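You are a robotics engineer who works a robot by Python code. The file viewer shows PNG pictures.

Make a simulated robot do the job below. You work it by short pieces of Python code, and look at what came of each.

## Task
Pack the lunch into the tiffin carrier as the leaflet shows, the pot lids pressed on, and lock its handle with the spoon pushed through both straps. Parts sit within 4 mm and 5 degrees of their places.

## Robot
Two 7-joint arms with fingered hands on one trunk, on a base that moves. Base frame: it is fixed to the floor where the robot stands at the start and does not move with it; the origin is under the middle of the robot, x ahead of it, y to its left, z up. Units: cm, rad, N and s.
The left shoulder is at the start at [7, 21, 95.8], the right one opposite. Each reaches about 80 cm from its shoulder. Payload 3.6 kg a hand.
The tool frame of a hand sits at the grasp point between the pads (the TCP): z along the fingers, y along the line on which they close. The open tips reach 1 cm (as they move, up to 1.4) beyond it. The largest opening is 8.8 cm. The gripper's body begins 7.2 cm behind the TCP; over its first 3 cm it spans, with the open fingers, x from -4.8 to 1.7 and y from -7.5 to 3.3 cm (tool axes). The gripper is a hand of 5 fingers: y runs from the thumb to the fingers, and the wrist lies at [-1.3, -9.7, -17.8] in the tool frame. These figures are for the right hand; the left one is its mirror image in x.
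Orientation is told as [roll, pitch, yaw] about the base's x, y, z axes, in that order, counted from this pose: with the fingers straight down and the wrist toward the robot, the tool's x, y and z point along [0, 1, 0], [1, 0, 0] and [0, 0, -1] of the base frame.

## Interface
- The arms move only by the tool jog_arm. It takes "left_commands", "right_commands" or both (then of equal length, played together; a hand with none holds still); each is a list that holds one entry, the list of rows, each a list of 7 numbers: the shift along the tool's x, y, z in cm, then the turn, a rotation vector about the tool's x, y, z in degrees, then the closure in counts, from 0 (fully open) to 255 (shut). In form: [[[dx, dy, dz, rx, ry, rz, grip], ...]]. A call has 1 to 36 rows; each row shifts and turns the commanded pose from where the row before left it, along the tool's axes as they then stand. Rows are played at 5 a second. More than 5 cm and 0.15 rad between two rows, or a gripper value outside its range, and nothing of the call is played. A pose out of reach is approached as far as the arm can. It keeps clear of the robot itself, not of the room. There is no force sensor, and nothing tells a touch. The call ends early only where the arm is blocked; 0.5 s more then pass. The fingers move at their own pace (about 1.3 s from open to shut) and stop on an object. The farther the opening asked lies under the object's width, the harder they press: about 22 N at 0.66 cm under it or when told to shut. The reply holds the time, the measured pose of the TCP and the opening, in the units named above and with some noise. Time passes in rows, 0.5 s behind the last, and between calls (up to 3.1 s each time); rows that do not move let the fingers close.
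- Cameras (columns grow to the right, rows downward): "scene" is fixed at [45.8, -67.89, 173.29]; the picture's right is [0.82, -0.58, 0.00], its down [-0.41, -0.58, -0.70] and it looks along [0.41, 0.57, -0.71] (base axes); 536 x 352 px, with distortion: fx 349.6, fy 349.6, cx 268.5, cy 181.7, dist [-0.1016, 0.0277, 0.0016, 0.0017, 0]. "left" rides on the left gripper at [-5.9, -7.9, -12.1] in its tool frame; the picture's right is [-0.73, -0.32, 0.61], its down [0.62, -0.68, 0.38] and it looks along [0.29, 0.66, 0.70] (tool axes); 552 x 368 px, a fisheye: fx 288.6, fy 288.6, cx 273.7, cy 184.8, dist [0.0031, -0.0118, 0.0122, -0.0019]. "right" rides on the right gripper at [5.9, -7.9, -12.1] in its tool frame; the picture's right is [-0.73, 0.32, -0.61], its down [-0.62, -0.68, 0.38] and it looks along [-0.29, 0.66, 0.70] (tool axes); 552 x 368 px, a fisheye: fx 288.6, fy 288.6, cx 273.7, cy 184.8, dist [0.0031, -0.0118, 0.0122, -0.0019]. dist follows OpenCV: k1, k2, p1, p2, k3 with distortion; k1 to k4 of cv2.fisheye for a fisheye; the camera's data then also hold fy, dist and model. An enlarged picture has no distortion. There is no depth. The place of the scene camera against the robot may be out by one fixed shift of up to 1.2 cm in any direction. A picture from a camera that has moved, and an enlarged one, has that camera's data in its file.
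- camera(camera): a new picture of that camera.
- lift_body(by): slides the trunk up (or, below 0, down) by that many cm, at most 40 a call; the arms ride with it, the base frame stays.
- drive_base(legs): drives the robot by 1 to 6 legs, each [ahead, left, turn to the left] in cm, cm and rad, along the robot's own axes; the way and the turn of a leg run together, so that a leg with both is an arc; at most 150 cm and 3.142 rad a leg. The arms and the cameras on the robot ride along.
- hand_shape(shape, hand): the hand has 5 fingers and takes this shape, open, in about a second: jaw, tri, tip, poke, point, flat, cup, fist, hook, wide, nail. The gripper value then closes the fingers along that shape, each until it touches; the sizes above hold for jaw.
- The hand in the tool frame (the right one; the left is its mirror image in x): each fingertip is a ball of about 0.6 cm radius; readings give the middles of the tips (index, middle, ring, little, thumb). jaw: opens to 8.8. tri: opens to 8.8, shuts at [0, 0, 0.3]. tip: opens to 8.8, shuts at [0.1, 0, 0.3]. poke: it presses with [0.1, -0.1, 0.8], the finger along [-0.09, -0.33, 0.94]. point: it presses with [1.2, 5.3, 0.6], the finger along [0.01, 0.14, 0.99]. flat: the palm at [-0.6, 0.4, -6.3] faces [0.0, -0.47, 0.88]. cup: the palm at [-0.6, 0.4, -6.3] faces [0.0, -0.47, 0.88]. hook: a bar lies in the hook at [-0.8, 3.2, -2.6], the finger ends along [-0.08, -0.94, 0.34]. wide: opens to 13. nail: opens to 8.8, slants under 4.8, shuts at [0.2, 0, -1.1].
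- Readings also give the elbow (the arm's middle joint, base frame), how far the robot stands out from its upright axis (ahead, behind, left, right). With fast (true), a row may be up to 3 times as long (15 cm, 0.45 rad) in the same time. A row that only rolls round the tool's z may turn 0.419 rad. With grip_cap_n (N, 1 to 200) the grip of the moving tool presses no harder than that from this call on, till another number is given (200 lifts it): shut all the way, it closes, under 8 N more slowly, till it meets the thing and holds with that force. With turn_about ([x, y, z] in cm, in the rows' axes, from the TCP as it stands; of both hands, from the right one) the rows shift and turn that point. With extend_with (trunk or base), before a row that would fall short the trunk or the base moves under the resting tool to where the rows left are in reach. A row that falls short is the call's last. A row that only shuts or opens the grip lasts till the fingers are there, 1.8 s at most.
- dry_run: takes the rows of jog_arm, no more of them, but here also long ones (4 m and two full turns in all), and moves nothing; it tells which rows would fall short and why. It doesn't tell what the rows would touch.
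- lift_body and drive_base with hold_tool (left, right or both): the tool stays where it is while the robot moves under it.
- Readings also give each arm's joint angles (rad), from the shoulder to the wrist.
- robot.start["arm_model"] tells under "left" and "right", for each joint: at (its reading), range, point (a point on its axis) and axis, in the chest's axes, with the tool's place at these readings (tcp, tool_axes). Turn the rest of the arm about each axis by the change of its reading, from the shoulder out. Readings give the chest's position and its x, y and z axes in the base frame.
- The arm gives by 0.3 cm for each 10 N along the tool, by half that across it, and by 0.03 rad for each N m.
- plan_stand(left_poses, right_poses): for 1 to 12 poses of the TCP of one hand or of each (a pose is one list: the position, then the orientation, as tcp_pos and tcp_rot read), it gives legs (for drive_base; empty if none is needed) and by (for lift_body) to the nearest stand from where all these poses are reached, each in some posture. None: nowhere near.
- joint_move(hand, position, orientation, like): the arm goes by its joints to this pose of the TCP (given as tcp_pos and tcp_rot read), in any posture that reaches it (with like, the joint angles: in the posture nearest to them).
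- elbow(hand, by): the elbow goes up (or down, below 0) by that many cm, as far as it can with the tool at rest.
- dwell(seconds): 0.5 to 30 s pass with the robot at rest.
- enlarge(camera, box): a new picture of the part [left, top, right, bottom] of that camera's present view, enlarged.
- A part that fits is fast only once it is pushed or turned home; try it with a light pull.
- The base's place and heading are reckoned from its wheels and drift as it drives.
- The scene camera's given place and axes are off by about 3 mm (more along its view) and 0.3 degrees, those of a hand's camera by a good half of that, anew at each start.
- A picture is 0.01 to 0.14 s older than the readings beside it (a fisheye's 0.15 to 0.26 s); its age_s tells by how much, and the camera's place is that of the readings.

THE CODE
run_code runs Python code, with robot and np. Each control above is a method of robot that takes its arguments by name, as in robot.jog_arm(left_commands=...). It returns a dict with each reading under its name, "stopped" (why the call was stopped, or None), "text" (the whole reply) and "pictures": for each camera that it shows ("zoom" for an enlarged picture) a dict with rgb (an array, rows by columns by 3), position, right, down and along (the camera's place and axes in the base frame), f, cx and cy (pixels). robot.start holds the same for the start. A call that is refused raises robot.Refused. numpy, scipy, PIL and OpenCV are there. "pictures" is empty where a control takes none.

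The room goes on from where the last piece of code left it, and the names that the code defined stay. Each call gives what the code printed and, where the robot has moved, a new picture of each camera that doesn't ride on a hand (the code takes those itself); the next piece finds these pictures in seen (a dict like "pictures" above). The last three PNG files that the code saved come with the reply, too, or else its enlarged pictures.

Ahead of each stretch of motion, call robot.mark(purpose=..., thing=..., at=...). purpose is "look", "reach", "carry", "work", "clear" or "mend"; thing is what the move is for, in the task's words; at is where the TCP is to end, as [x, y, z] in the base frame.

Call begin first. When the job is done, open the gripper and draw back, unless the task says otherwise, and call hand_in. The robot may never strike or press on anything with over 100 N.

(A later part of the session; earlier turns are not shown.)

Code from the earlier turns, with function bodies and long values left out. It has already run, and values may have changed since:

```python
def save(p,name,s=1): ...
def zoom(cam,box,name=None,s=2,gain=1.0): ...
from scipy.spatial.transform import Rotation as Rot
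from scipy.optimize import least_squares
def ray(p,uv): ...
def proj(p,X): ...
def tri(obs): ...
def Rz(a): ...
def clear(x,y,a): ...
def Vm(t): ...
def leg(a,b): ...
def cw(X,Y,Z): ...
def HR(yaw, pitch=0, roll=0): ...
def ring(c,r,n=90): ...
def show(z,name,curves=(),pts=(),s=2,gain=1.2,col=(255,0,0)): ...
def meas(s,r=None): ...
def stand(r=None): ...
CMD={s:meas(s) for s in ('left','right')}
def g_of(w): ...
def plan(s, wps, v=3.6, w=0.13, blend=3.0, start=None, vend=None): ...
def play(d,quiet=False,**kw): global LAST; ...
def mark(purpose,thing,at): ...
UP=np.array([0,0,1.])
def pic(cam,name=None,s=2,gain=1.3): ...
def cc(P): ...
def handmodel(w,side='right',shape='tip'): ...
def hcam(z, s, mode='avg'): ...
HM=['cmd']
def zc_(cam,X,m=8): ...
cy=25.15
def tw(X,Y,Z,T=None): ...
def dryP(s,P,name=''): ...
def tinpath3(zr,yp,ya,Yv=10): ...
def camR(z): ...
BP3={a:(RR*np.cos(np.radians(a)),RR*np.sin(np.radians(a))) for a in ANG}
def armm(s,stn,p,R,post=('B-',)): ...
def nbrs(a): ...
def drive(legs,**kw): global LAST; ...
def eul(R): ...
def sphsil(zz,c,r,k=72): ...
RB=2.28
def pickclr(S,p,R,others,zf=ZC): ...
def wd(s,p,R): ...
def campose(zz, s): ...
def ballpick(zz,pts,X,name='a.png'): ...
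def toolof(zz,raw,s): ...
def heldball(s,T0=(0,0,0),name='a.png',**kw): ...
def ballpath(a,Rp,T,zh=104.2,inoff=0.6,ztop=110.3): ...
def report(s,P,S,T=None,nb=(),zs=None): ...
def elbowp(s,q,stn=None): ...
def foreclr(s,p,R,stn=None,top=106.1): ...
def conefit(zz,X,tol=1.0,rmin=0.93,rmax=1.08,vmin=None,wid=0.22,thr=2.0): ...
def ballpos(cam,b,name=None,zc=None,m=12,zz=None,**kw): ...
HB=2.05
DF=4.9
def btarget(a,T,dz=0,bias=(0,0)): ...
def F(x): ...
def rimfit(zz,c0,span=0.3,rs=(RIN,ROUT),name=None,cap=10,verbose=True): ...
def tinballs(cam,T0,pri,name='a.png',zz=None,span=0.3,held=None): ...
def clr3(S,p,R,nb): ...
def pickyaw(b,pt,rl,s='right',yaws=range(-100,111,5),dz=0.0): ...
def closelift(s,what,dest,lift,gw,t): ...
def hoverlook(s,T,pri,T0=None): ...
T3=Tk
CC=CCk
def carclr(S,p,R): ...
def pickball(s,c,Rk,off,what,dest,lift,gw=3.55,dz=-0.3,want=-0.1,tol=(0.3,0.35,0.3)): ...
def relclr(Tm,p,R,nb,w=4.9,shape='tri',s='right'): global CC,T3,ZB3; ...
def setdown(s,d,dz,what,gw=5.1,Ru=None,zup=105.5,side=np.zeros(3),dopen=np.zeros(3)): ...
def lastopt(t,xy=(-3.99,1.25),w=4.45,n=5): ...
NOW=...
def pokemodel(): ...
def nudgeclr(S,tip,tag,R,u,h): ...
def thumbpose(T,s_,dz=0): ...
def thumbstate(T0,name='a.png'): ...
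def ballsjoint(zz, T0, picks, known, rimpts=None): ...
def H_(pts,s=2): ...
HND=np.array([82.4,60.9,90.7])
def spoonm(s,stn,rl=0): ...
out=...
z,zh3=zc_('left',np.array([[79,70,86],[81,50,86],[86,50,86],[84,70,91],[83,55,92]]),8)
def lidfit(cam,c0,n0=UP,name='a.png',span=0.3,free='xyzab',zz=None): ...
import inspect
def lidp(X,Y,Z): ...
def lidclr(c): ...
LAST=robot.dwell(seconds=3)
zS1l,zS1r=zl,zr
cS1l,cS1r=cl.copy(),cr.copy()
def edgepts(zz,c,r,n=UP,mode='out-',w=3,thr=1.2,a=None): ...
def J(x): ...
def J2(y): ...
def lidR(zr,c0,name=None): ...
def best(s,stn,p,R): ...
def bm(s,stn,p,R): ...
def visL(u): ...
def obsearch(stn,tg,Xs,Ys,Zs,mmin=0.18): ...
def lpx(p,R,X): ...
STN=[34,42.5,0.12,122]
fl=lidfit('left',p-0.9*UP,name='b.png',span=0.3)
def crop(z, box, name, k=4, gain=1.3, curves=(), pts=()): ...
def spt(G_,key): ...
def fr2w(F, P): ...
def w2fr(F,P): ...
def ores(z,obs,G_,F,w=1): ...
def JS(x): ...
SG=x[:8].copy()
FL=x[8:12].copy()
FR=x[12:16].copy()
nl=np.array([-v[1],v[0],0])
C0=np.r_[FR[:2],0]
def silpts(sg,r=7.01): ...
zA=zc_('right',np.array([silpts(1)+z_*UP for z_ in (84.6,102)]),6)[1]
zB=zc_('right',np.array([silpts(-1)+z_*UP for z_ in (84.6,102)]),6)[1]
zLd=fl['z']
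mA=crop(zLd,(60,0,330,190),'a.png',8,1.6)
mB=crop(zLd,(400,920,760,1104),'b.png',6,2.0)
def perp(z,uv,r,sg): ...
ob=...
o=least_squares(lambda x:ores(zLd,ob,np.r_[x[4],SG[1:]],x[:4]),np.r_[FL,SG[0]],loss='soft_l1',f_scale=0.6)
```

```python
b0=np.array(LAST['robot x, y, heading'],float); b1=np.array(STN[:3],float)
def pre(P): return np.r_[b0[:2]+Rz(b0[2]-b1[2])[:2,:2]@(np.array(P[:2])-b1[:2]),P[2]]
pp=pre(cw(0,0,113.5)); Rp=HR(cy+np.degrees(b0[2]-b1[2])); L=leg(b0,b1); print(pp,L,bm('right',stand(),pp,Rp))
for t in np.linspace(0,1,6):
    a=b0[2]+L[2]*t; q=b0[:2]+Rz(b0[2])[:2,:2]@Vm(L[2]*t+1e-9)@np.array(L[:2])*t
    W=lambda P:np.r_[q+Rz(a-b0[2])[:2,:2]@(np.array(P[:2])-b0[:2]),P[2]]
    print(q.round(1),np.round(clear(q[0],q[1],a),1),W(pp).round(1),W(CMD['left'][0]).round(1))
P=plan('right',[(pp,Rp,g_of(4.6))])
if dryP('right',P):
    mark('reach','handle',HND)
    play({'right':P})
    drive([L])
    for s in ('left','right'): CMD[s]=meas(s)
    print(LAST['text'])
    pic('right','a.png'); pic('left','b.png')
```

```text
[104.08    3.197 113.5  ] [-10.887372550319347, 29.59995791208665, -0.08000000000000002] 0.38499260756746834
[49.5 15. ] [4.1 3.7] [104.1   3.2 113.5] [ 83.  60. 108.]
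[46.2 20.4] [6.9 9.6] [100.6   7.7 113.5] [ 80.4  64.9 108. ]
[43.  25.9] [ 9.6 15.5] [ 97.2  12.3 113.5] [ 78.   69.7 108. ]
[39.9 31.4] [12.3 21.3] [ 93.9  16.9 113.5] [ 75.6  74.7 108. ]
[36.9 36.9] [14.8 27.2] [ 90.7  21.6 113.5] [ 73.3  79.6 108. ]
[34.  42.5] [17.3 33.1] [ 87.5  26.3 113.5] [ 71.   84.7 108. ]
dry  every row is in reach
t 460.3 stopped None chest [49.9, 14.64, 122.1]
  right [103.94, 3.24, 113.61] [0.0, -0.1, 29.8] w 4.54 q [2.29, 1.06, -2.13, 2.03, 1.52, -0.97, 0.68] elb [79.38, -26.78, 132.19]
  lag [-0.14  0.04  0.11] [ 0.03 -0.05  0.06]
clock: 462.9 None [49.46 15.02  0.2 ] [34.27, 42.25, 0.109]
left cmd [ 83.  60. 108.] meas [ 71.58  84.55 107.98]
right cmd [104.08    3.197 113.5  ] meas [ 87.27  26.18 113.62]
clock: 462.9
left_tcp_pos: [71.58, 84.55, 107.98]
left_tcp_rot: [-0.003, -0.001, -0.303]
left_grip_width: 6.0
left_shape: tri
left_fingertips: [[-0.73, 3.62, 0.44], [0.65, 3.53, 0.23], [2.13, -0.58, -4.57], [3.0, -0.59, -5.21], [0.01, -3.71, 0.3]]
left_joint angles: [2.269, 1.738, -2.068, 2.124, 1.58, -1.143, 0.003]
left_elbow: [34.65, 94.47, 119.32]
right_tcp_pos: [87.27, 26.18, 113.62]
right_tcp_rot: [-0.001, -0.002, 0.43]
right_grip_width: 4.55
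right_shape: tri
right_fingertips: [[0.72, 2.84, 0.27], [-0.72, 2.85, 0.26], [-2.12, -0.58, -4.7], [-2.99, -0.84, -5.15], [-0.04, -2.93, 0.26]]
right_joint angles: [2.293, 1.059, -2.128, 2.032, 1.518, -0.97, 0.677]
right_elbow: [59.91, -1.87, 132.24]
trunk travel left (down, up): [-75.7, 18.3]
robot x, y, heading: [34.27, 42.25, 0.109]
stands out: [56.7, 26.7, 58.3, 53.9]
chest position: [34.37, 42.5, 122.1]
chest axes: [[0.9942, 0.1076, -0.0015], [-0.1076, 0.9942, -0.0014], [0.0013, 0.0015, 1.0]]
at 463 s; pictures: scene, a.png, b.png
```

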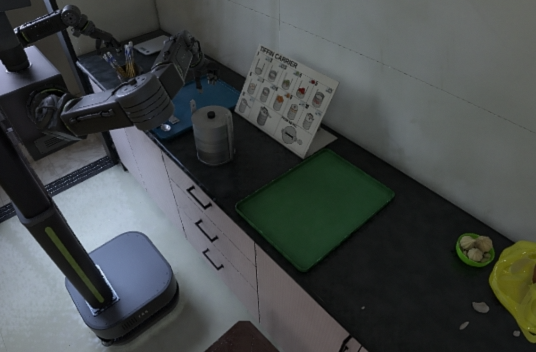

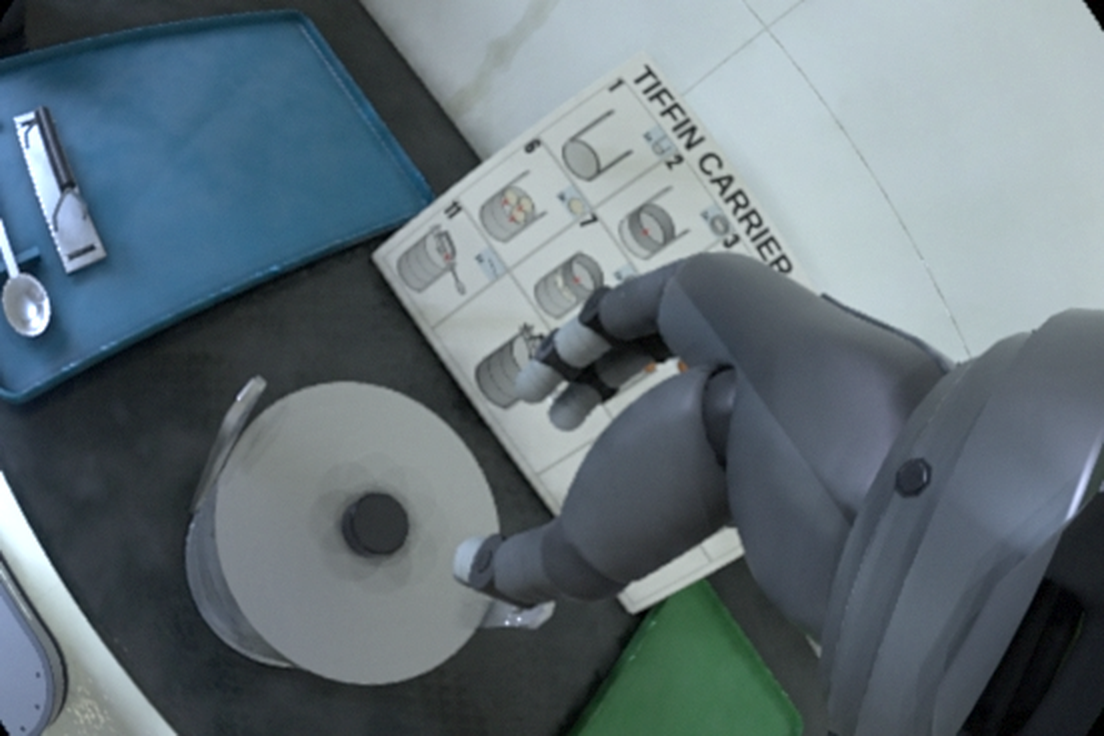

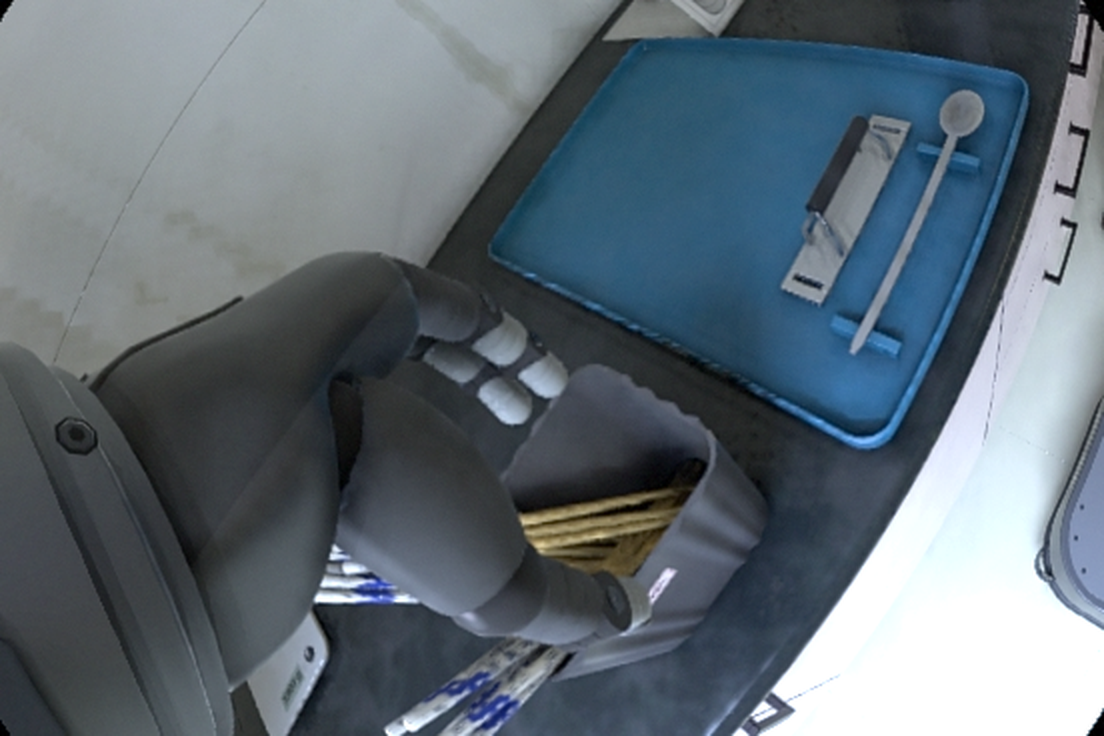

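```python
z=zoom('scene',[85,10,165,100],'a.png',2,1.4); zsc=z
pl=hcam(robot.camera(camera='left')['pictures']['left'],'left',HM[0])
z=zoom('left',[140,160,400,368],'b.png',2,1.2); zlc=hcam(z,'left',HM[0])
s0=robot.start['pictures']['scene']['rgb'] if 'pictures' in robot.start else None
im=np.hstack([s0[10:100,85:165],seen['scene']['rgb'][10:100,85:165]]); save(np.clip((im/255.)**0.7*1.3*255,0,255),'c.png',7)
```

```text
at 463 s; pictures: a.png, b.png, c.png
```

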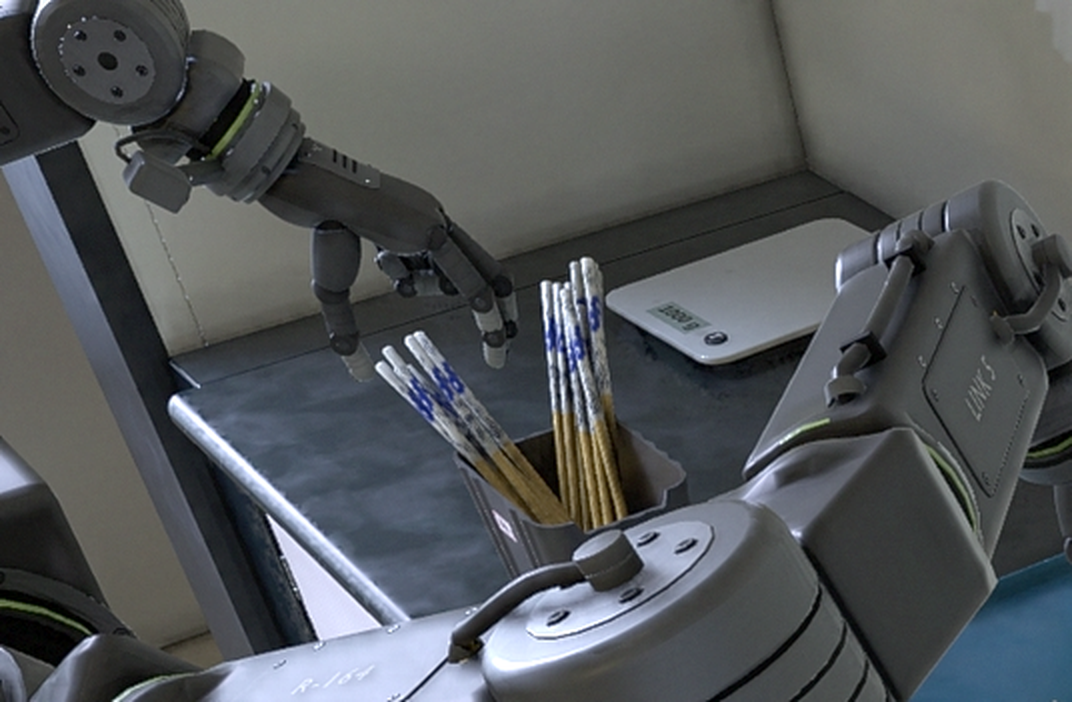

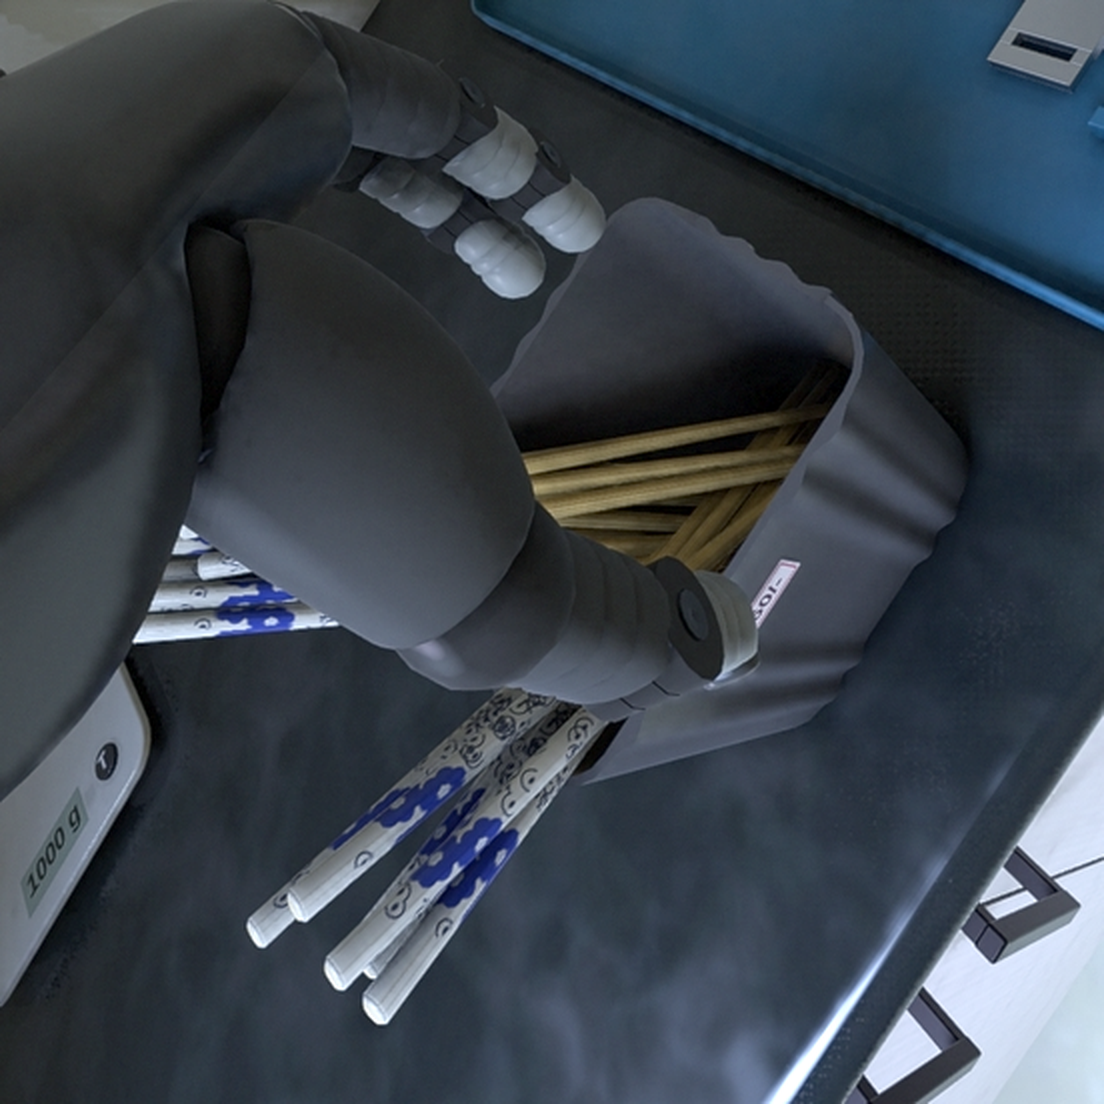

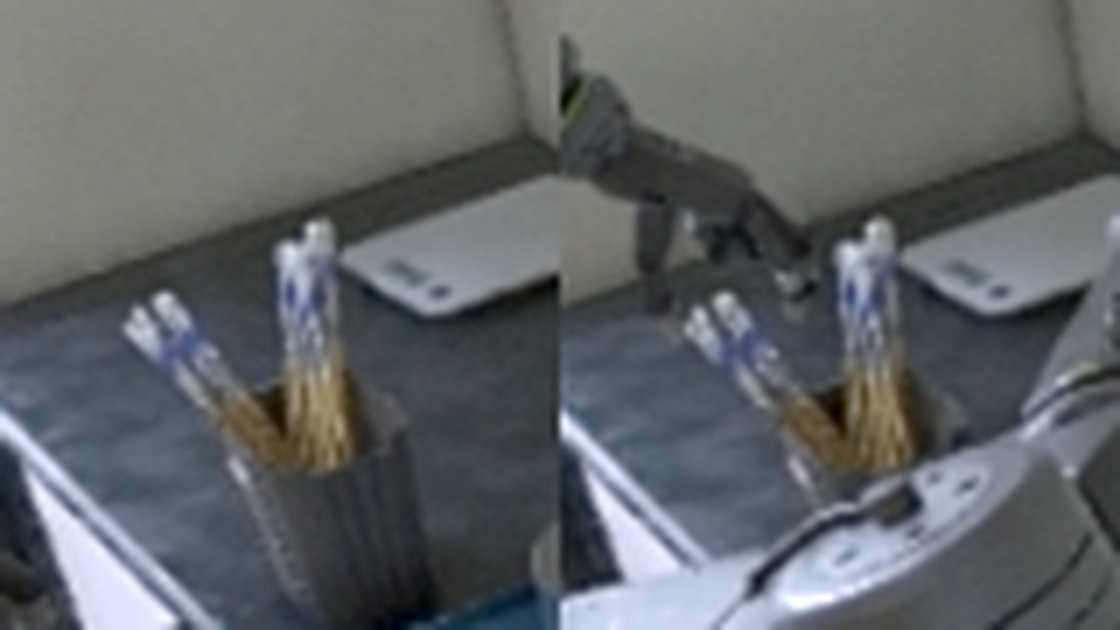

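```python
zs_=hcam(zsc,'scene')
for a,b in (((378,1008),(382,369)),((338,975),(390,352)),((300,905),(420,337)),((260,930),(410,340))):
    print(tri([(zlc,H_(a)),(zs_,H_(b))]) if False else '',end='')
    o1,d1=np.array(zlc['position']),ray(zlc,H_(a)); o2,d2=np.array(zs_['position']),ray(zs_,H_(b)); t=np.linalg.lstsq(np.c_[d1,-d2],o2-o1,rcond=None)[0]; print((o1+d1*t[0]).round(1),np.linalg.norm(o1+d1*t[0]-o2-d2*t[1]).round(2))
print('tips',(CMD['left'][0]+np.array(LAST['left_fingertips'])@CMD['left'][1].T).round(1))
z,zr=zc_('right',np.r_[ring(T3+0.2*UP,7.4),[cw(-7.6,0,106.4),cw(7.6,0,106.4)]],5); zN=zr
fr=lidfit('right',T3+0.2*UP,zz=zr,span=0.7,name=None,free='xyz')
show(zr,'a.png',[ring(fr['c'],7.01)[::2]],gain=1.3)
d0=fr['c']-fr2w(FR,[0.1,0.15,-4.41])[0]; FN=FR+np.r_[d0,0]
zLs2=zc_('right',fr2w(FN,[[-7.5,-1.4,0.3],[-7.5,1.4,0.3],[-7.5,-1.4,-4],[-7.5,1.4,-4]]),4)[1]; show(zLs2,'b.png',pts=fr2w(FN,[spt(SG,(-1,f,k,y)) for f in 'io' for k in ('T','S') for y in (-1,1)]),gain=1.3)
zRs2=zc_('right',fr2w(FN,[[7.5,-1.4,0.3],[7.5,1.4,0.3],[7.5,-1.4,-4.4],[7.5,1.4,-4]]),4)[1]; show(zRs2,'c.png',pts=fr2w(FN,[spt(SG,(1,f,k,y)) for f in 'io' for k in ('T','S') for y in (-1,1)]),gain=1.3)
```

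```text
[ 70.8  98.  102.5] 0.35
[ 71.5  97.8 103.5] 0.22
[ 73.2  98.2 103.4] 0.22
[ 73.4  99.2 103.7] 0.74
tips [[ 74.8  82.8 107.5]
 [ 75.1  84.1 107.8]
 [ 71.7  86.8 112.5]
 [ 71.9  87.6 113.2]
 [ 68.   85.7 107.7]]
lid right c [87.691, 26.419, 101.625] r 7.010 n [0.0, 0.0] 107 0.10
at 463 s; pictures: a.png, b.png, c.png
```

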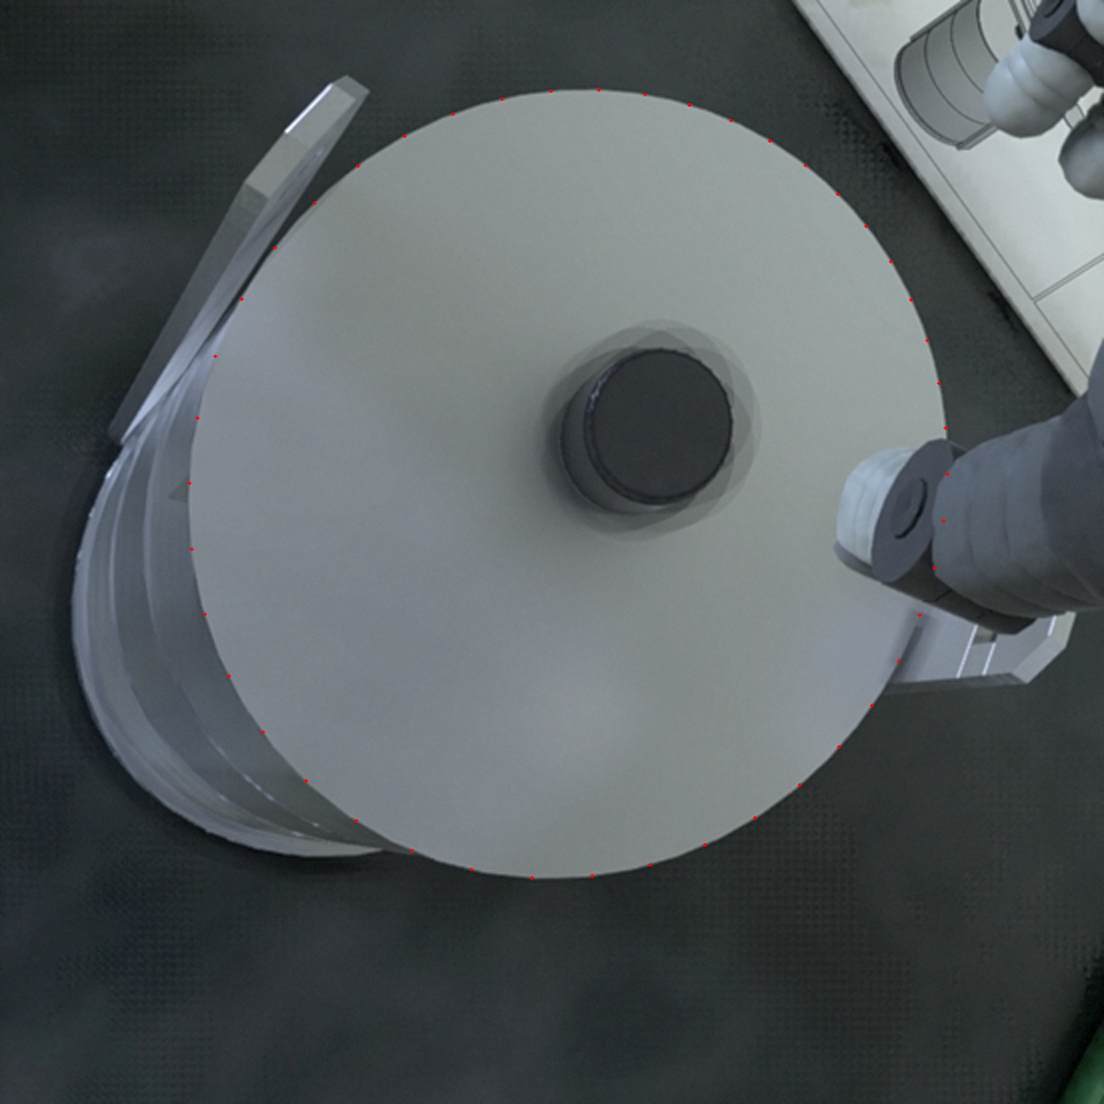

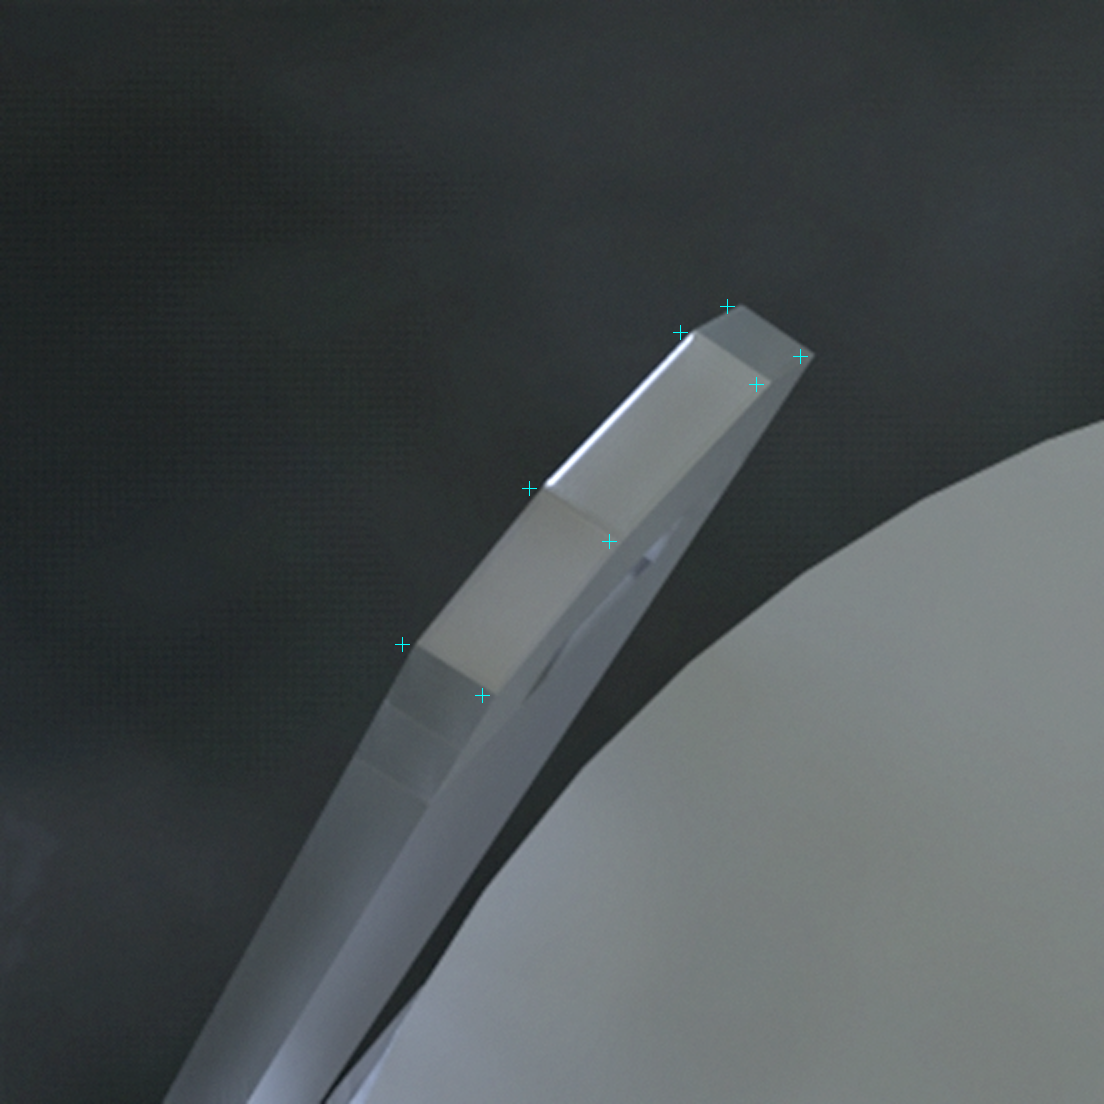

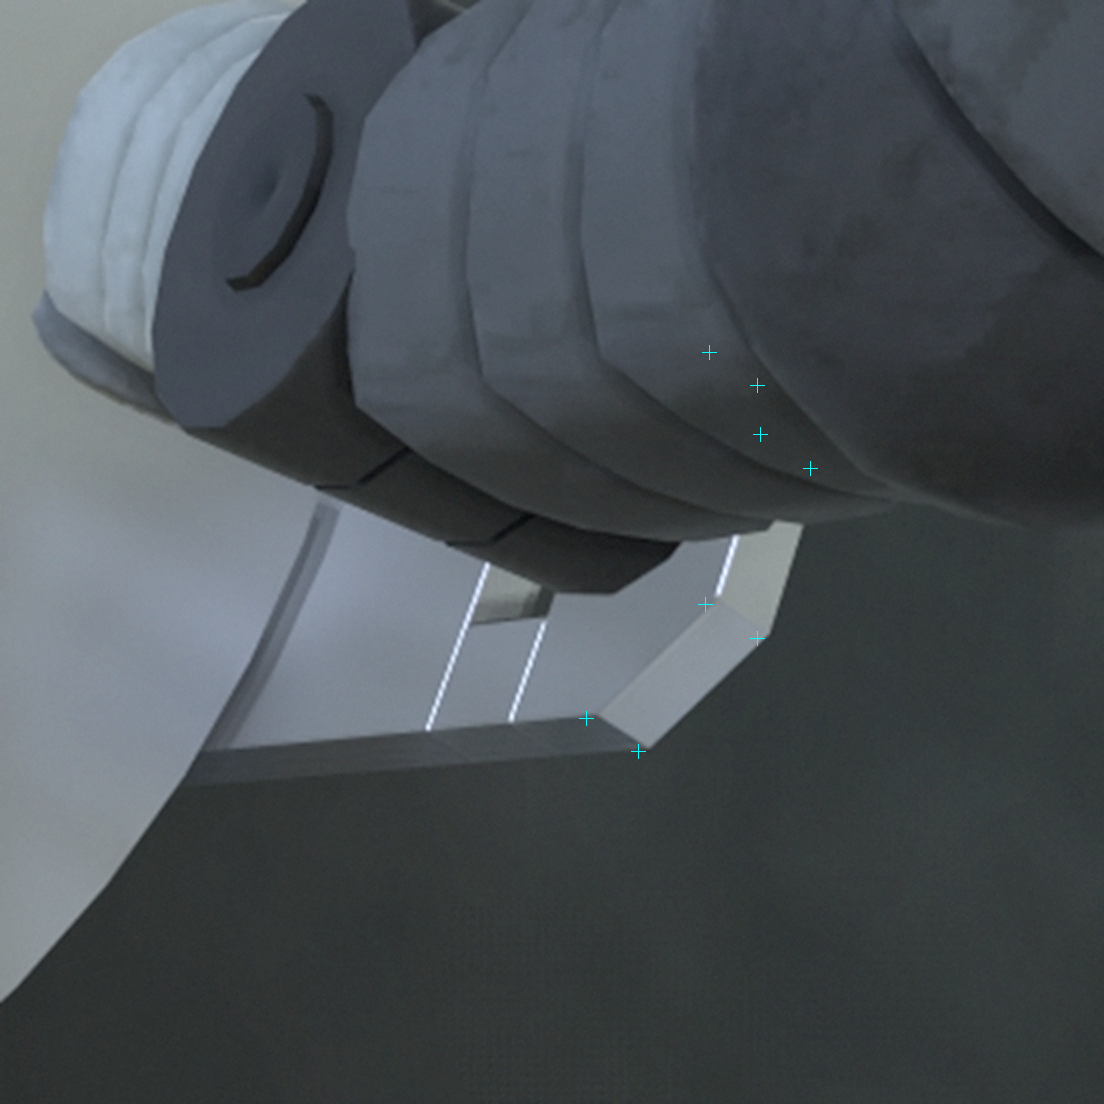

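```python
ob1=[(k,H_(u)) for k,u in [((-1,'o','T',1),(694,332)),((-1,'i','T',1),(770,382)),((-1,'o','T',-1),(543,487)),((-1,'i','T',-1),(623,539)),((-1,'o','S',1),(741,305)),((-1,'i','S',1),(814,354)),((-1,'o','S',-1),(416,644)),((-1,'i','S',-1),(496,694)),((-1,'i','Eb',-1),(430,802)),((-1,'o','Eb',-1),(358,757))]]
ob2=[(k,H_(u)) for k,u in [((1,'i','T',-1),(716,598)),((1,'o','T',-1),(768,633)),((1,'i','S',-1),(597,713)),((1,'o','S',-1),(649,747)),((1,'i','Et',-1),(511,722)),((1,'i','Eb',-1),(428,730)),((1,'i','Ht',-1),(546,619)),((1,'i','Hb',-1),(468,626))]]
for a_ in (7.2,7.285,7.35):
    G_=SG.copy(); G_[0]=a_
    o=least_squares(lambda F:np.r_[ores(zLs2,ob1,G_,F),ores(zRs2,ob2,G_,F)],FN,loss='soft_l1',f_scale=0.8); print(a_,o.x[:3],np.degrees(o.x[3]),o.fun.std(),'lid',w2fr(o.x,fr['c']))
o=least_squares(lambda F:np.r_[ores(zLs2,ob1,SG,F),ores(zRs2,ob2,SG,F)],FN,loss='soft_l1',f_scale=0.8); FN=o.x.copy(); print(o.fun.round(1))
HB_=np.array([[79,70,86],[81,51,86],[85.5,51,86],[84,70,86],[82,65,92],[83,56,92]])
zHl=zc_('left',HB_,4)[1]; show(zHl,'a.png',pts=[HND],gain=1.1)
zHr=zc_('right',HB_,4)[1]; show(zHr,'b.png',pts=[HND],gain=1.0)
```

```text
7.2 [ 87.455  26.443 106.298] 25.482436602528853 0.8251925639411412 lid [[ 0.123  0.203 -4.672]]
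7.285 [ 87.564  26.422 106.064] 25.449686075926806 0.595808304534589 lid [[ 0.056  0.113 -4.438]]
7.35 [ 87.648  26.406 105.885] 25.420938413481636 0.9542292206369792 lid [[ 0.006  0.045 -4.26 ]]
[-0.  -0.2  0.   0.7  0.5  0.1  0.3  0.4 -0.4  0.3 -0.7  0.5  0.3 -0.5  0.2  0.1  0.  -0.6 -1.8 -1.8  0.2  0.7 -0.1  0.1  0.2  0.4  0.  -0.1 -0.5 -0.1  1.2
 -0.5  0.1 -1.  -0.4  0.3]
at 463 s; pictures: a.png, b.png
```

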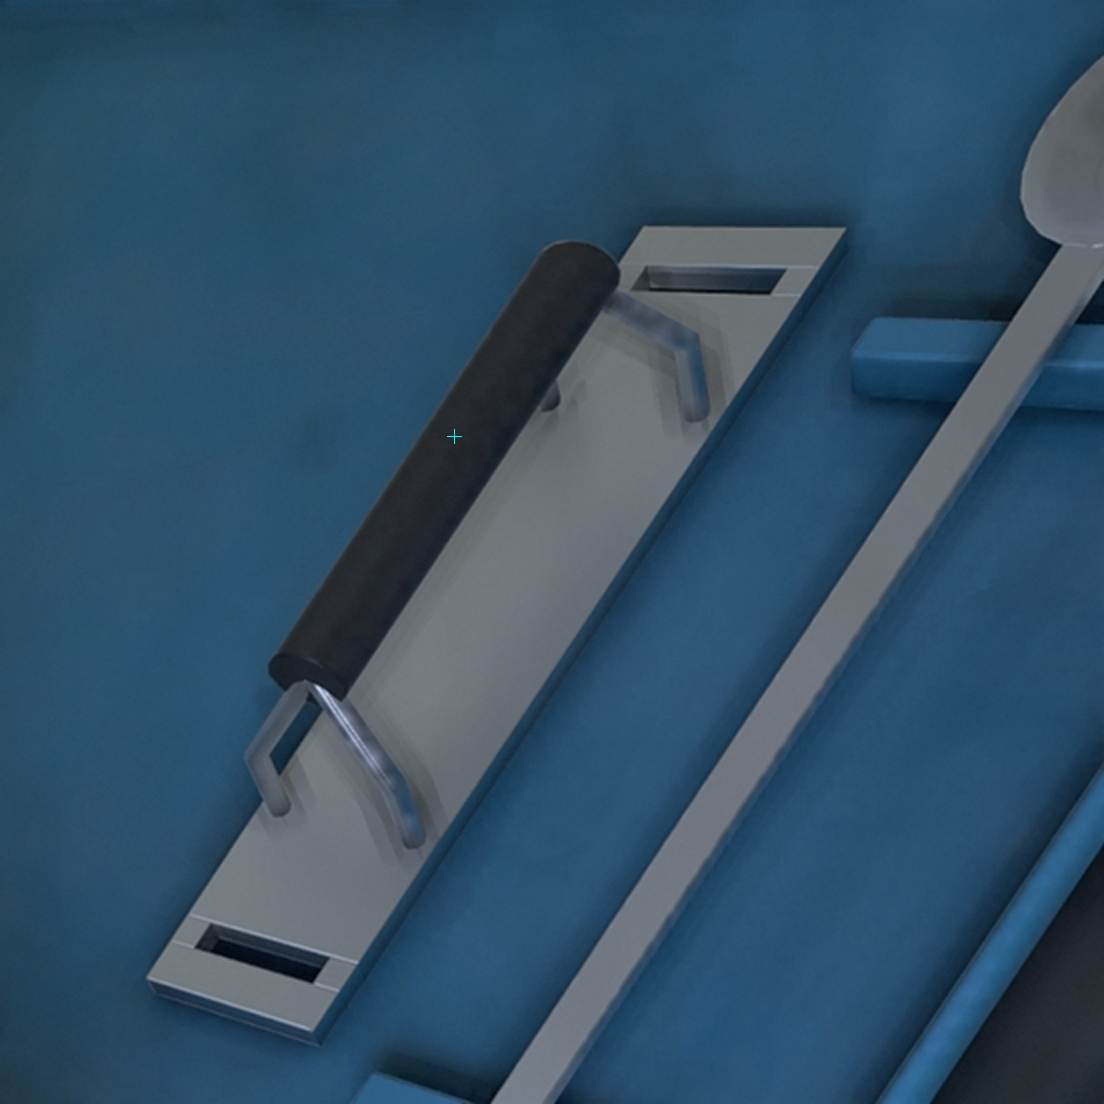

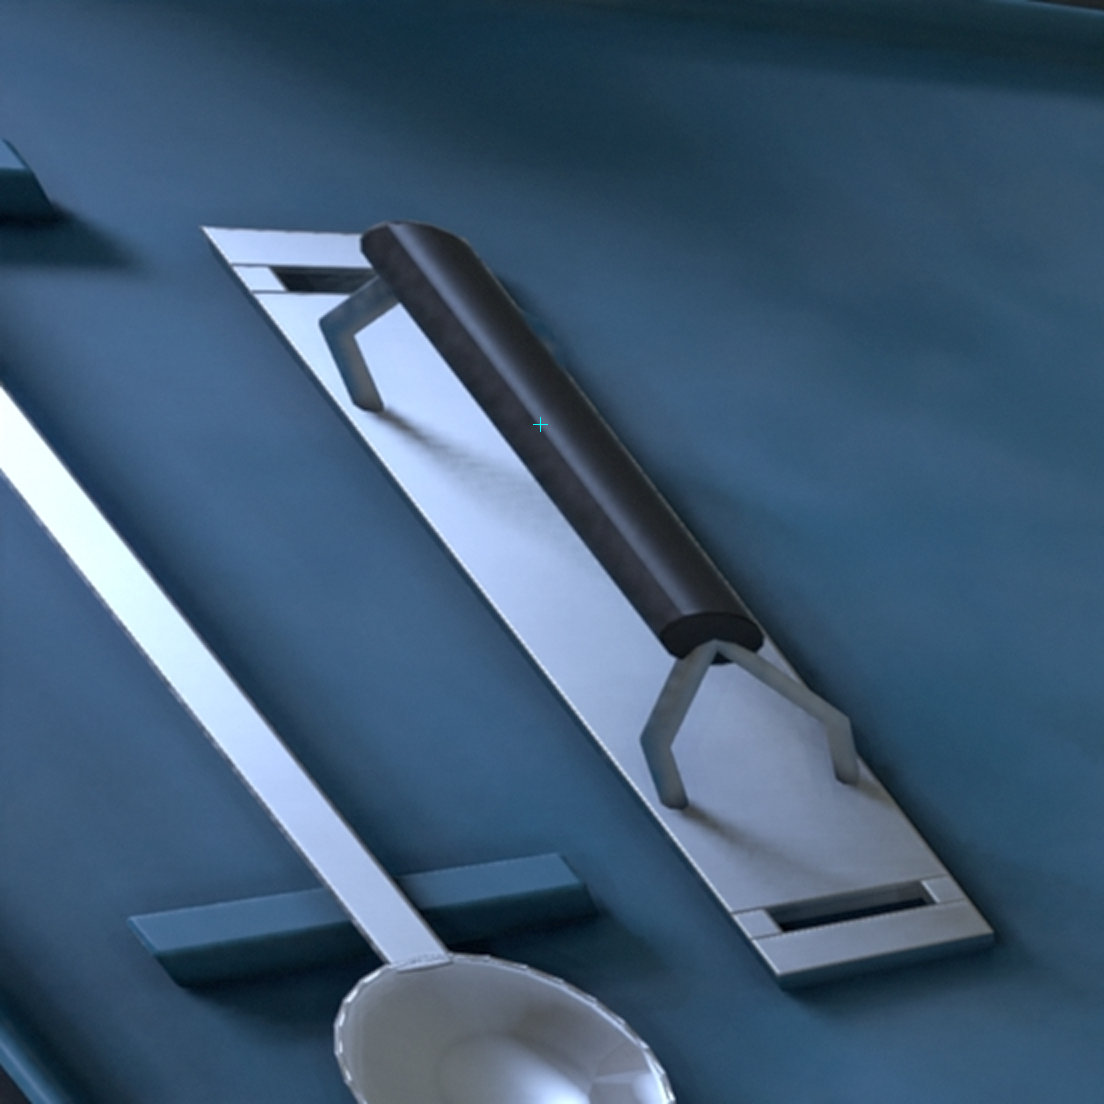

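```python
def hpt(Hm,key):
    L,W,s1,s2,sw,tp,hb,lb,rb=Hm; k,sx,sy=key
    return np.array({'C':(sx*L,sy*W,0),'B':(sx*L,sy*W,-tp),'I':(sx*s1,sy*sw,0),'O':(sx*s2,sy*sw,0),'EI':(sx*s1,sy*W,0),'EO':(sx*s2,sy*W,0),'E':(sx*lb,0,hb)}[k])
def fr6(F,P): # F=(x,y,z,yaw,about X,about Y)
    P=np.atleast_2d(P)@Rot.from_rotvec([F[4],F[5],0]).as_matrix().T; return fr2w(F[:4],P)
def hres(z,obs,Hm,F): return (proj(z,fr6(F,np.array([hpt(Hm,k) for k,u in obs]))).reshape(-1,2)-H_([u for k,u in obs]).reshape(-1,2)).ravel()
def barres(z,uv,Hm,F):
    A,B=fr6(F,[[-1,0,Hm[6]],[1,0,Hm[6]]]); u=(B-A)/2; d=ray(z,H_(uv)).reshape(-1,3); o_=np.array(z['position']); n=np.cross(d,u); n/=np.linalg.norm(n,axis=1)[:,None]
    return (np.abs(n@(A-o_))-Hm[8])*z['f']/np.linalg.norm(A-o_)
oL=[(('C',1,1),(643,226)),(('C',1,-1),(846,228)),(('C',-1,-1),(313,1031)),(('C',-1,1),(146,977)),(('B',-1,-1),(320,1047)),(('B',-1,1),(154,995)),(('O',1,1),(649,266)),(('O',1,-1),(786,268)),(('I',1,-1),(770,294)),(('I',1,1),(632,291)),(('I',-1,1),(211,923)),(('I',-1,-1),(330,957)),(('O',-1,-1),(313,983)),(('O',-1,1),(194,948))]
oR=[(('C',-1,-1),(202,227)),(('C',1,-1),(779,976)),(('C',1,1),(994,932)),(('B',1,-1),(783,991)),(('O',-1,-1),(269,266)),(('I',-1,-1),(288,292)),(('I',1,-1),(763,908)),(('I',1,1),(921,880)),(('O',1,1),(938,904)),(('O',1,-1),(782,933)),(('E',1,0),(712,637))]
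o3=[(('C',-1,1),(222,622)),(('C',1,1),(906,668)),(('C',1,-1),(966,979)),(('I',1,1),(826,703)),(('O',1,1),(860,707)),(('O',1,-1),(898,918)),(('I',1,-1),(863,912))]
bL=[(540,255),(400,465),(275,655),(617,283),(480,487),(347,690)]; bR=[(365,255),(510,447),(662,642),(470,245),(610,435),(760,630)]; b3=[(210,735),(380,763),(550,792),(180,837),(360,885),(530,929)]
def JH(x):
    Hm=x[:9]; F=[np.r_[x[9+4*i:13+4*i],0,0] for i in range(3)]
    return np.r_[hres(zHl,oL,Hm,F[0]),hres(zHr,oR,Hm,F[1]),hres(zh3,o3,Hm,F[2]),0.5*barres(zHl,bL,Hm,F[0]),0.5*barres(zHr,bR,Hm,F[1]),0.5*barres(zh3,b3,Hm,F[2]),((Hm[2]+Hm[3])/2-7.485)*200]
x0=np.r_[8.6,1.7,7.2,7.8,1.2,0.4,4.5,3.7,0.7,np.tile([82.4,60.9,86.1,np.radians(5.5)],3)]
o=least_squares(JH,x0,loss='soft_l1',f_scale=0.6); x=o.x; HM_=x[:9].copy(); print(HM_,o.fun.std()); print(x[9:].reshape(3,4)*[1,1,1,57.3]); print(o.fun.round(1))
FHl,FHr=np.r_[x[9:13],0,0],np.r_[x[13:17],0,0]
```

```text
[8.636 1.695 7.2   7.77  1.201 0.6   3.926 4.127 0.675] 0.5007676102529763
[[82.56  61.202 86.113  5.219]
 [82.727 61.411 85.635  5.278]
 [82.285 61.044 86.094  5.548]]
[ 0.5  0.5 -0.2  0.  -0.4  0.1 -0.   0.7  0.1 -0.2  0.6 -0.7 -1.2 -0.3  1.  -0.   0.2  0.1 -1.1 -0.3 -0.2 -0.1  0.1  0.1 -0.1  0.2 -0.  -0.1 -1.5 -0.3 -0.2
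 -0.3 -0.8 -0.   0.2  0.3  0.3  0.2  0.5 -0.3  1.4  0.5 -0.6  0.6 -0.5 -0.1  1.  -0.2  0.1 -0.1  0.6 -0.1 -1.   0.6  1.2  1.   0.  -0.4 -0.3 -0.9  0.4  0.2
 -0.6 -0.5 -0.2 -0.  -0.1 -0.1 -0.4 -0.1 -0.1  0.1 -0.1  0.3 -0.2 -0.1  0.3  0.3  0.2 -0.   0.2  0.2 -0. ]
at 463 s; pictures: none, as the robot has not moved
```

```python
CC=np.r_[FN[:2],0] if len(CC)==3 else FN[:2].copy(); CY=FN[3]; cy=np.degrees(CY); print(CC,cy)
HND=np.array([82.55,61.2,90.25]); Rh=HR(5.3)
P=plan('right',[(np.array([85.5,41,112]),HR(17),g_of(3.6)),(np.r_[HND[:2]+[0.3,-2],100],HR(6)),(HND+4*UP,Rh,None,2.0)],v=3.6,blend=[5,3])
SR=handmodel(3.6,'right','tri')
print([round(float(bm('right',stand(),p_,R_)),2) for p_,R_,g in P], min(carclr(SR,p_,R_) for p_,R_,g in P))
if dryP('right',P):
    mark('reach','handle',HND)
    play({'right':P})
    KEYS=[('C',sx,sy) for sx in(-1,1) for sy in(-1,1)]+[(k,sx,sy) for k in 'IO' for sx in(-1,1) for sy in(-1,1)]
    Fg=np.r_[HND[:2],86.15,np.radians(5.3),0,0]; HPTS=lambda F:fr6(F,np.array([hpt(HM_,k) for k in KEYS]))
    zH=zc_('right',HPTS(Fg),8)[1]; show(zH,'a.png',pts=HPTS(Fg),gain=1.1); pic('right','b.png')
```

```text
[87.565 26.422  0.   ] 25.44953606992179
[0.42, 0.42, 0.36, 0.36, 0.44, 0.39, 0.34, 0.35, 0.37, 0.39, 0.3, 0.23, 0.24, 0.25, 0.23] 6.1871986434238995
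dry  every row is in reach
t 466.4 stopped None chest [34.49, 42.69, 122.17]
  right [82.44, 61.02, 94.44] [0.0, -0.1, 5.6] w 3.6 q [1.62, -0.1, -1.94, 1.49, 0.97, -1.29, 1.81] elb [73.02, 31.16, 122.45]
  lag [-0.11 -0.18  0.19] [ 0.01 -0.06  0.31]
at 466 s; pictures: scene, a.png, b.png
```

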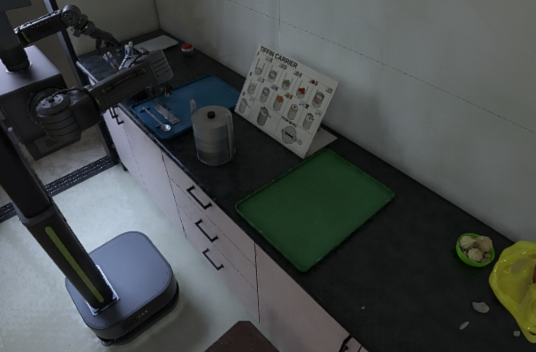

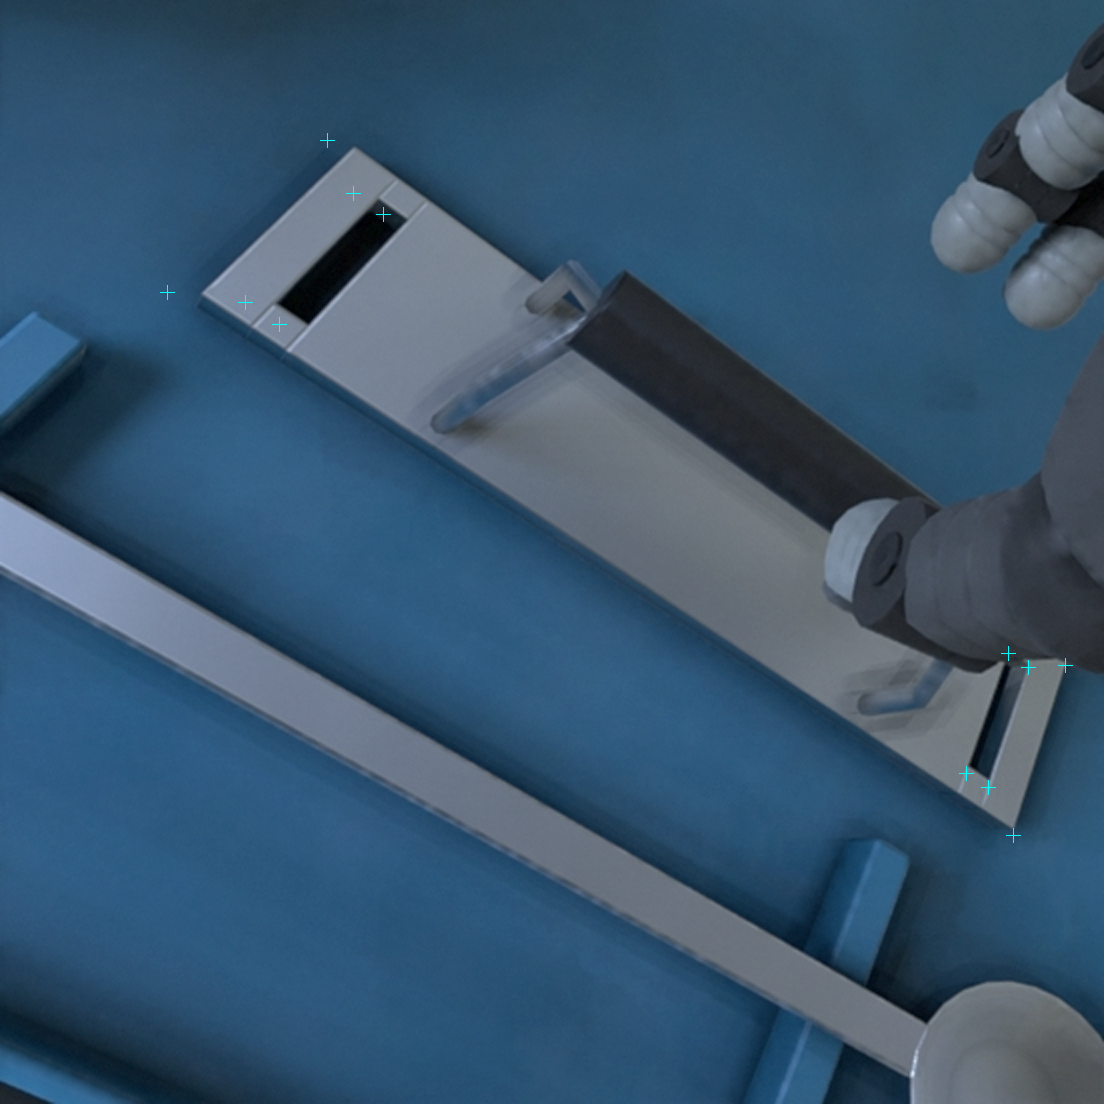

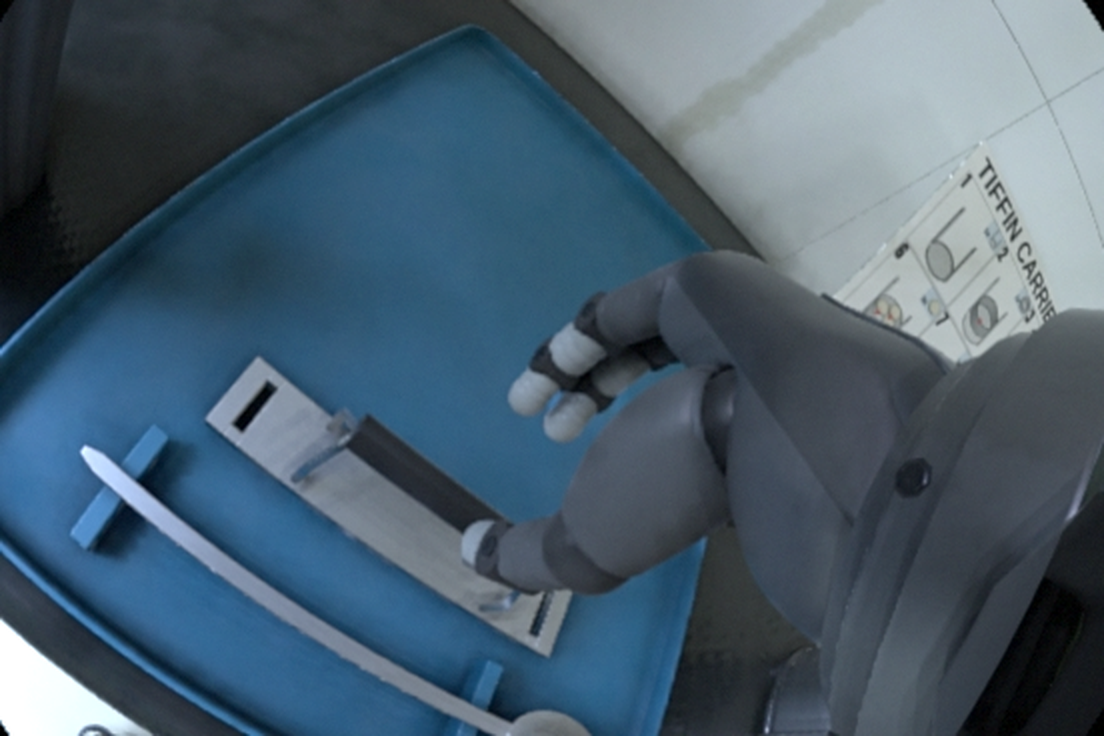

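```python
oH=[(('C',-1,1),(355,147)),(('C',-1,-1),(202,293)),(('O',-1,1),(379,200)),(('O',-1,-1),(278,303)),(('I',-1,1),(409,220)),(('I',-1,-1),(310,325)),(('C',1,-1),(1013,827)),(('I',1,-1),(968,765)),(('O',1,-1),(990,780)),(('B',-1,-1),(200,309))]
bH=[(630,273),(780,386),(930,497),(570,346),(700,438),(825,526)]
o=least_squares(lambda F:np.r_[hres(zH,oH,HM_,np.r_[F,0,0]),0.5*barres(zH,bH,HM_,np.r_[F,0,0])],Fg[:4],loss='soft_l1',f_scale=0.6); FH=np.r_[o.x,0,0]; print(FH[:3],np.degrees(FH[3]),o.fun.round(1))
zT=zc_('right',np.array([[75.7,72,87],[76.2,67,87],[75,70,86],[77,70,88]]),6)[1]; show(zT,'a.png',gain=1.1)
zBl=zc_('left',np.array([[75.5,48,87],[80,48.5,87],[75,55.5,86],[80,55.5,88]]),4)[1]; show(zBl,'b.png',gain=1.3)
zTl=zc_('left',np.array([[75.7,72,87],[76.2,68,87],[75,70,86],[77,70,88]]),4)[1]; show(zTl,'c.png',gain=1.3)
zSr=zc_('right',np.array([[75.7,72,87],[77.7,48.5,87],[75.5,50,87]]),6)[1]; zSl=zc_('left',np.array([[75.7,72,87],[77.7,48.5,87],[75.5,50,87]]),6)[1]; zBr=zc_('right',np.array([[75.5,48,87],[80,48.5,87],[75,55.5,86],[80,55.5,88]]),4)[1]
```

```text
[82.937 60.915 85.644] 4.848412030233468 [ 0.2  0.5  0.8  0.4  0.4 -0.4 -0.2  0.3 -0.2 -0.1 -0.2  0.   0.1 -0.1  0.2  0.2 -0.2 -0.2 -1.  -1.6  0.1 -0.1  0.1  0.2  0.  -0.2]
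at 466 s; pictures: a.png, b.png, c.png
```

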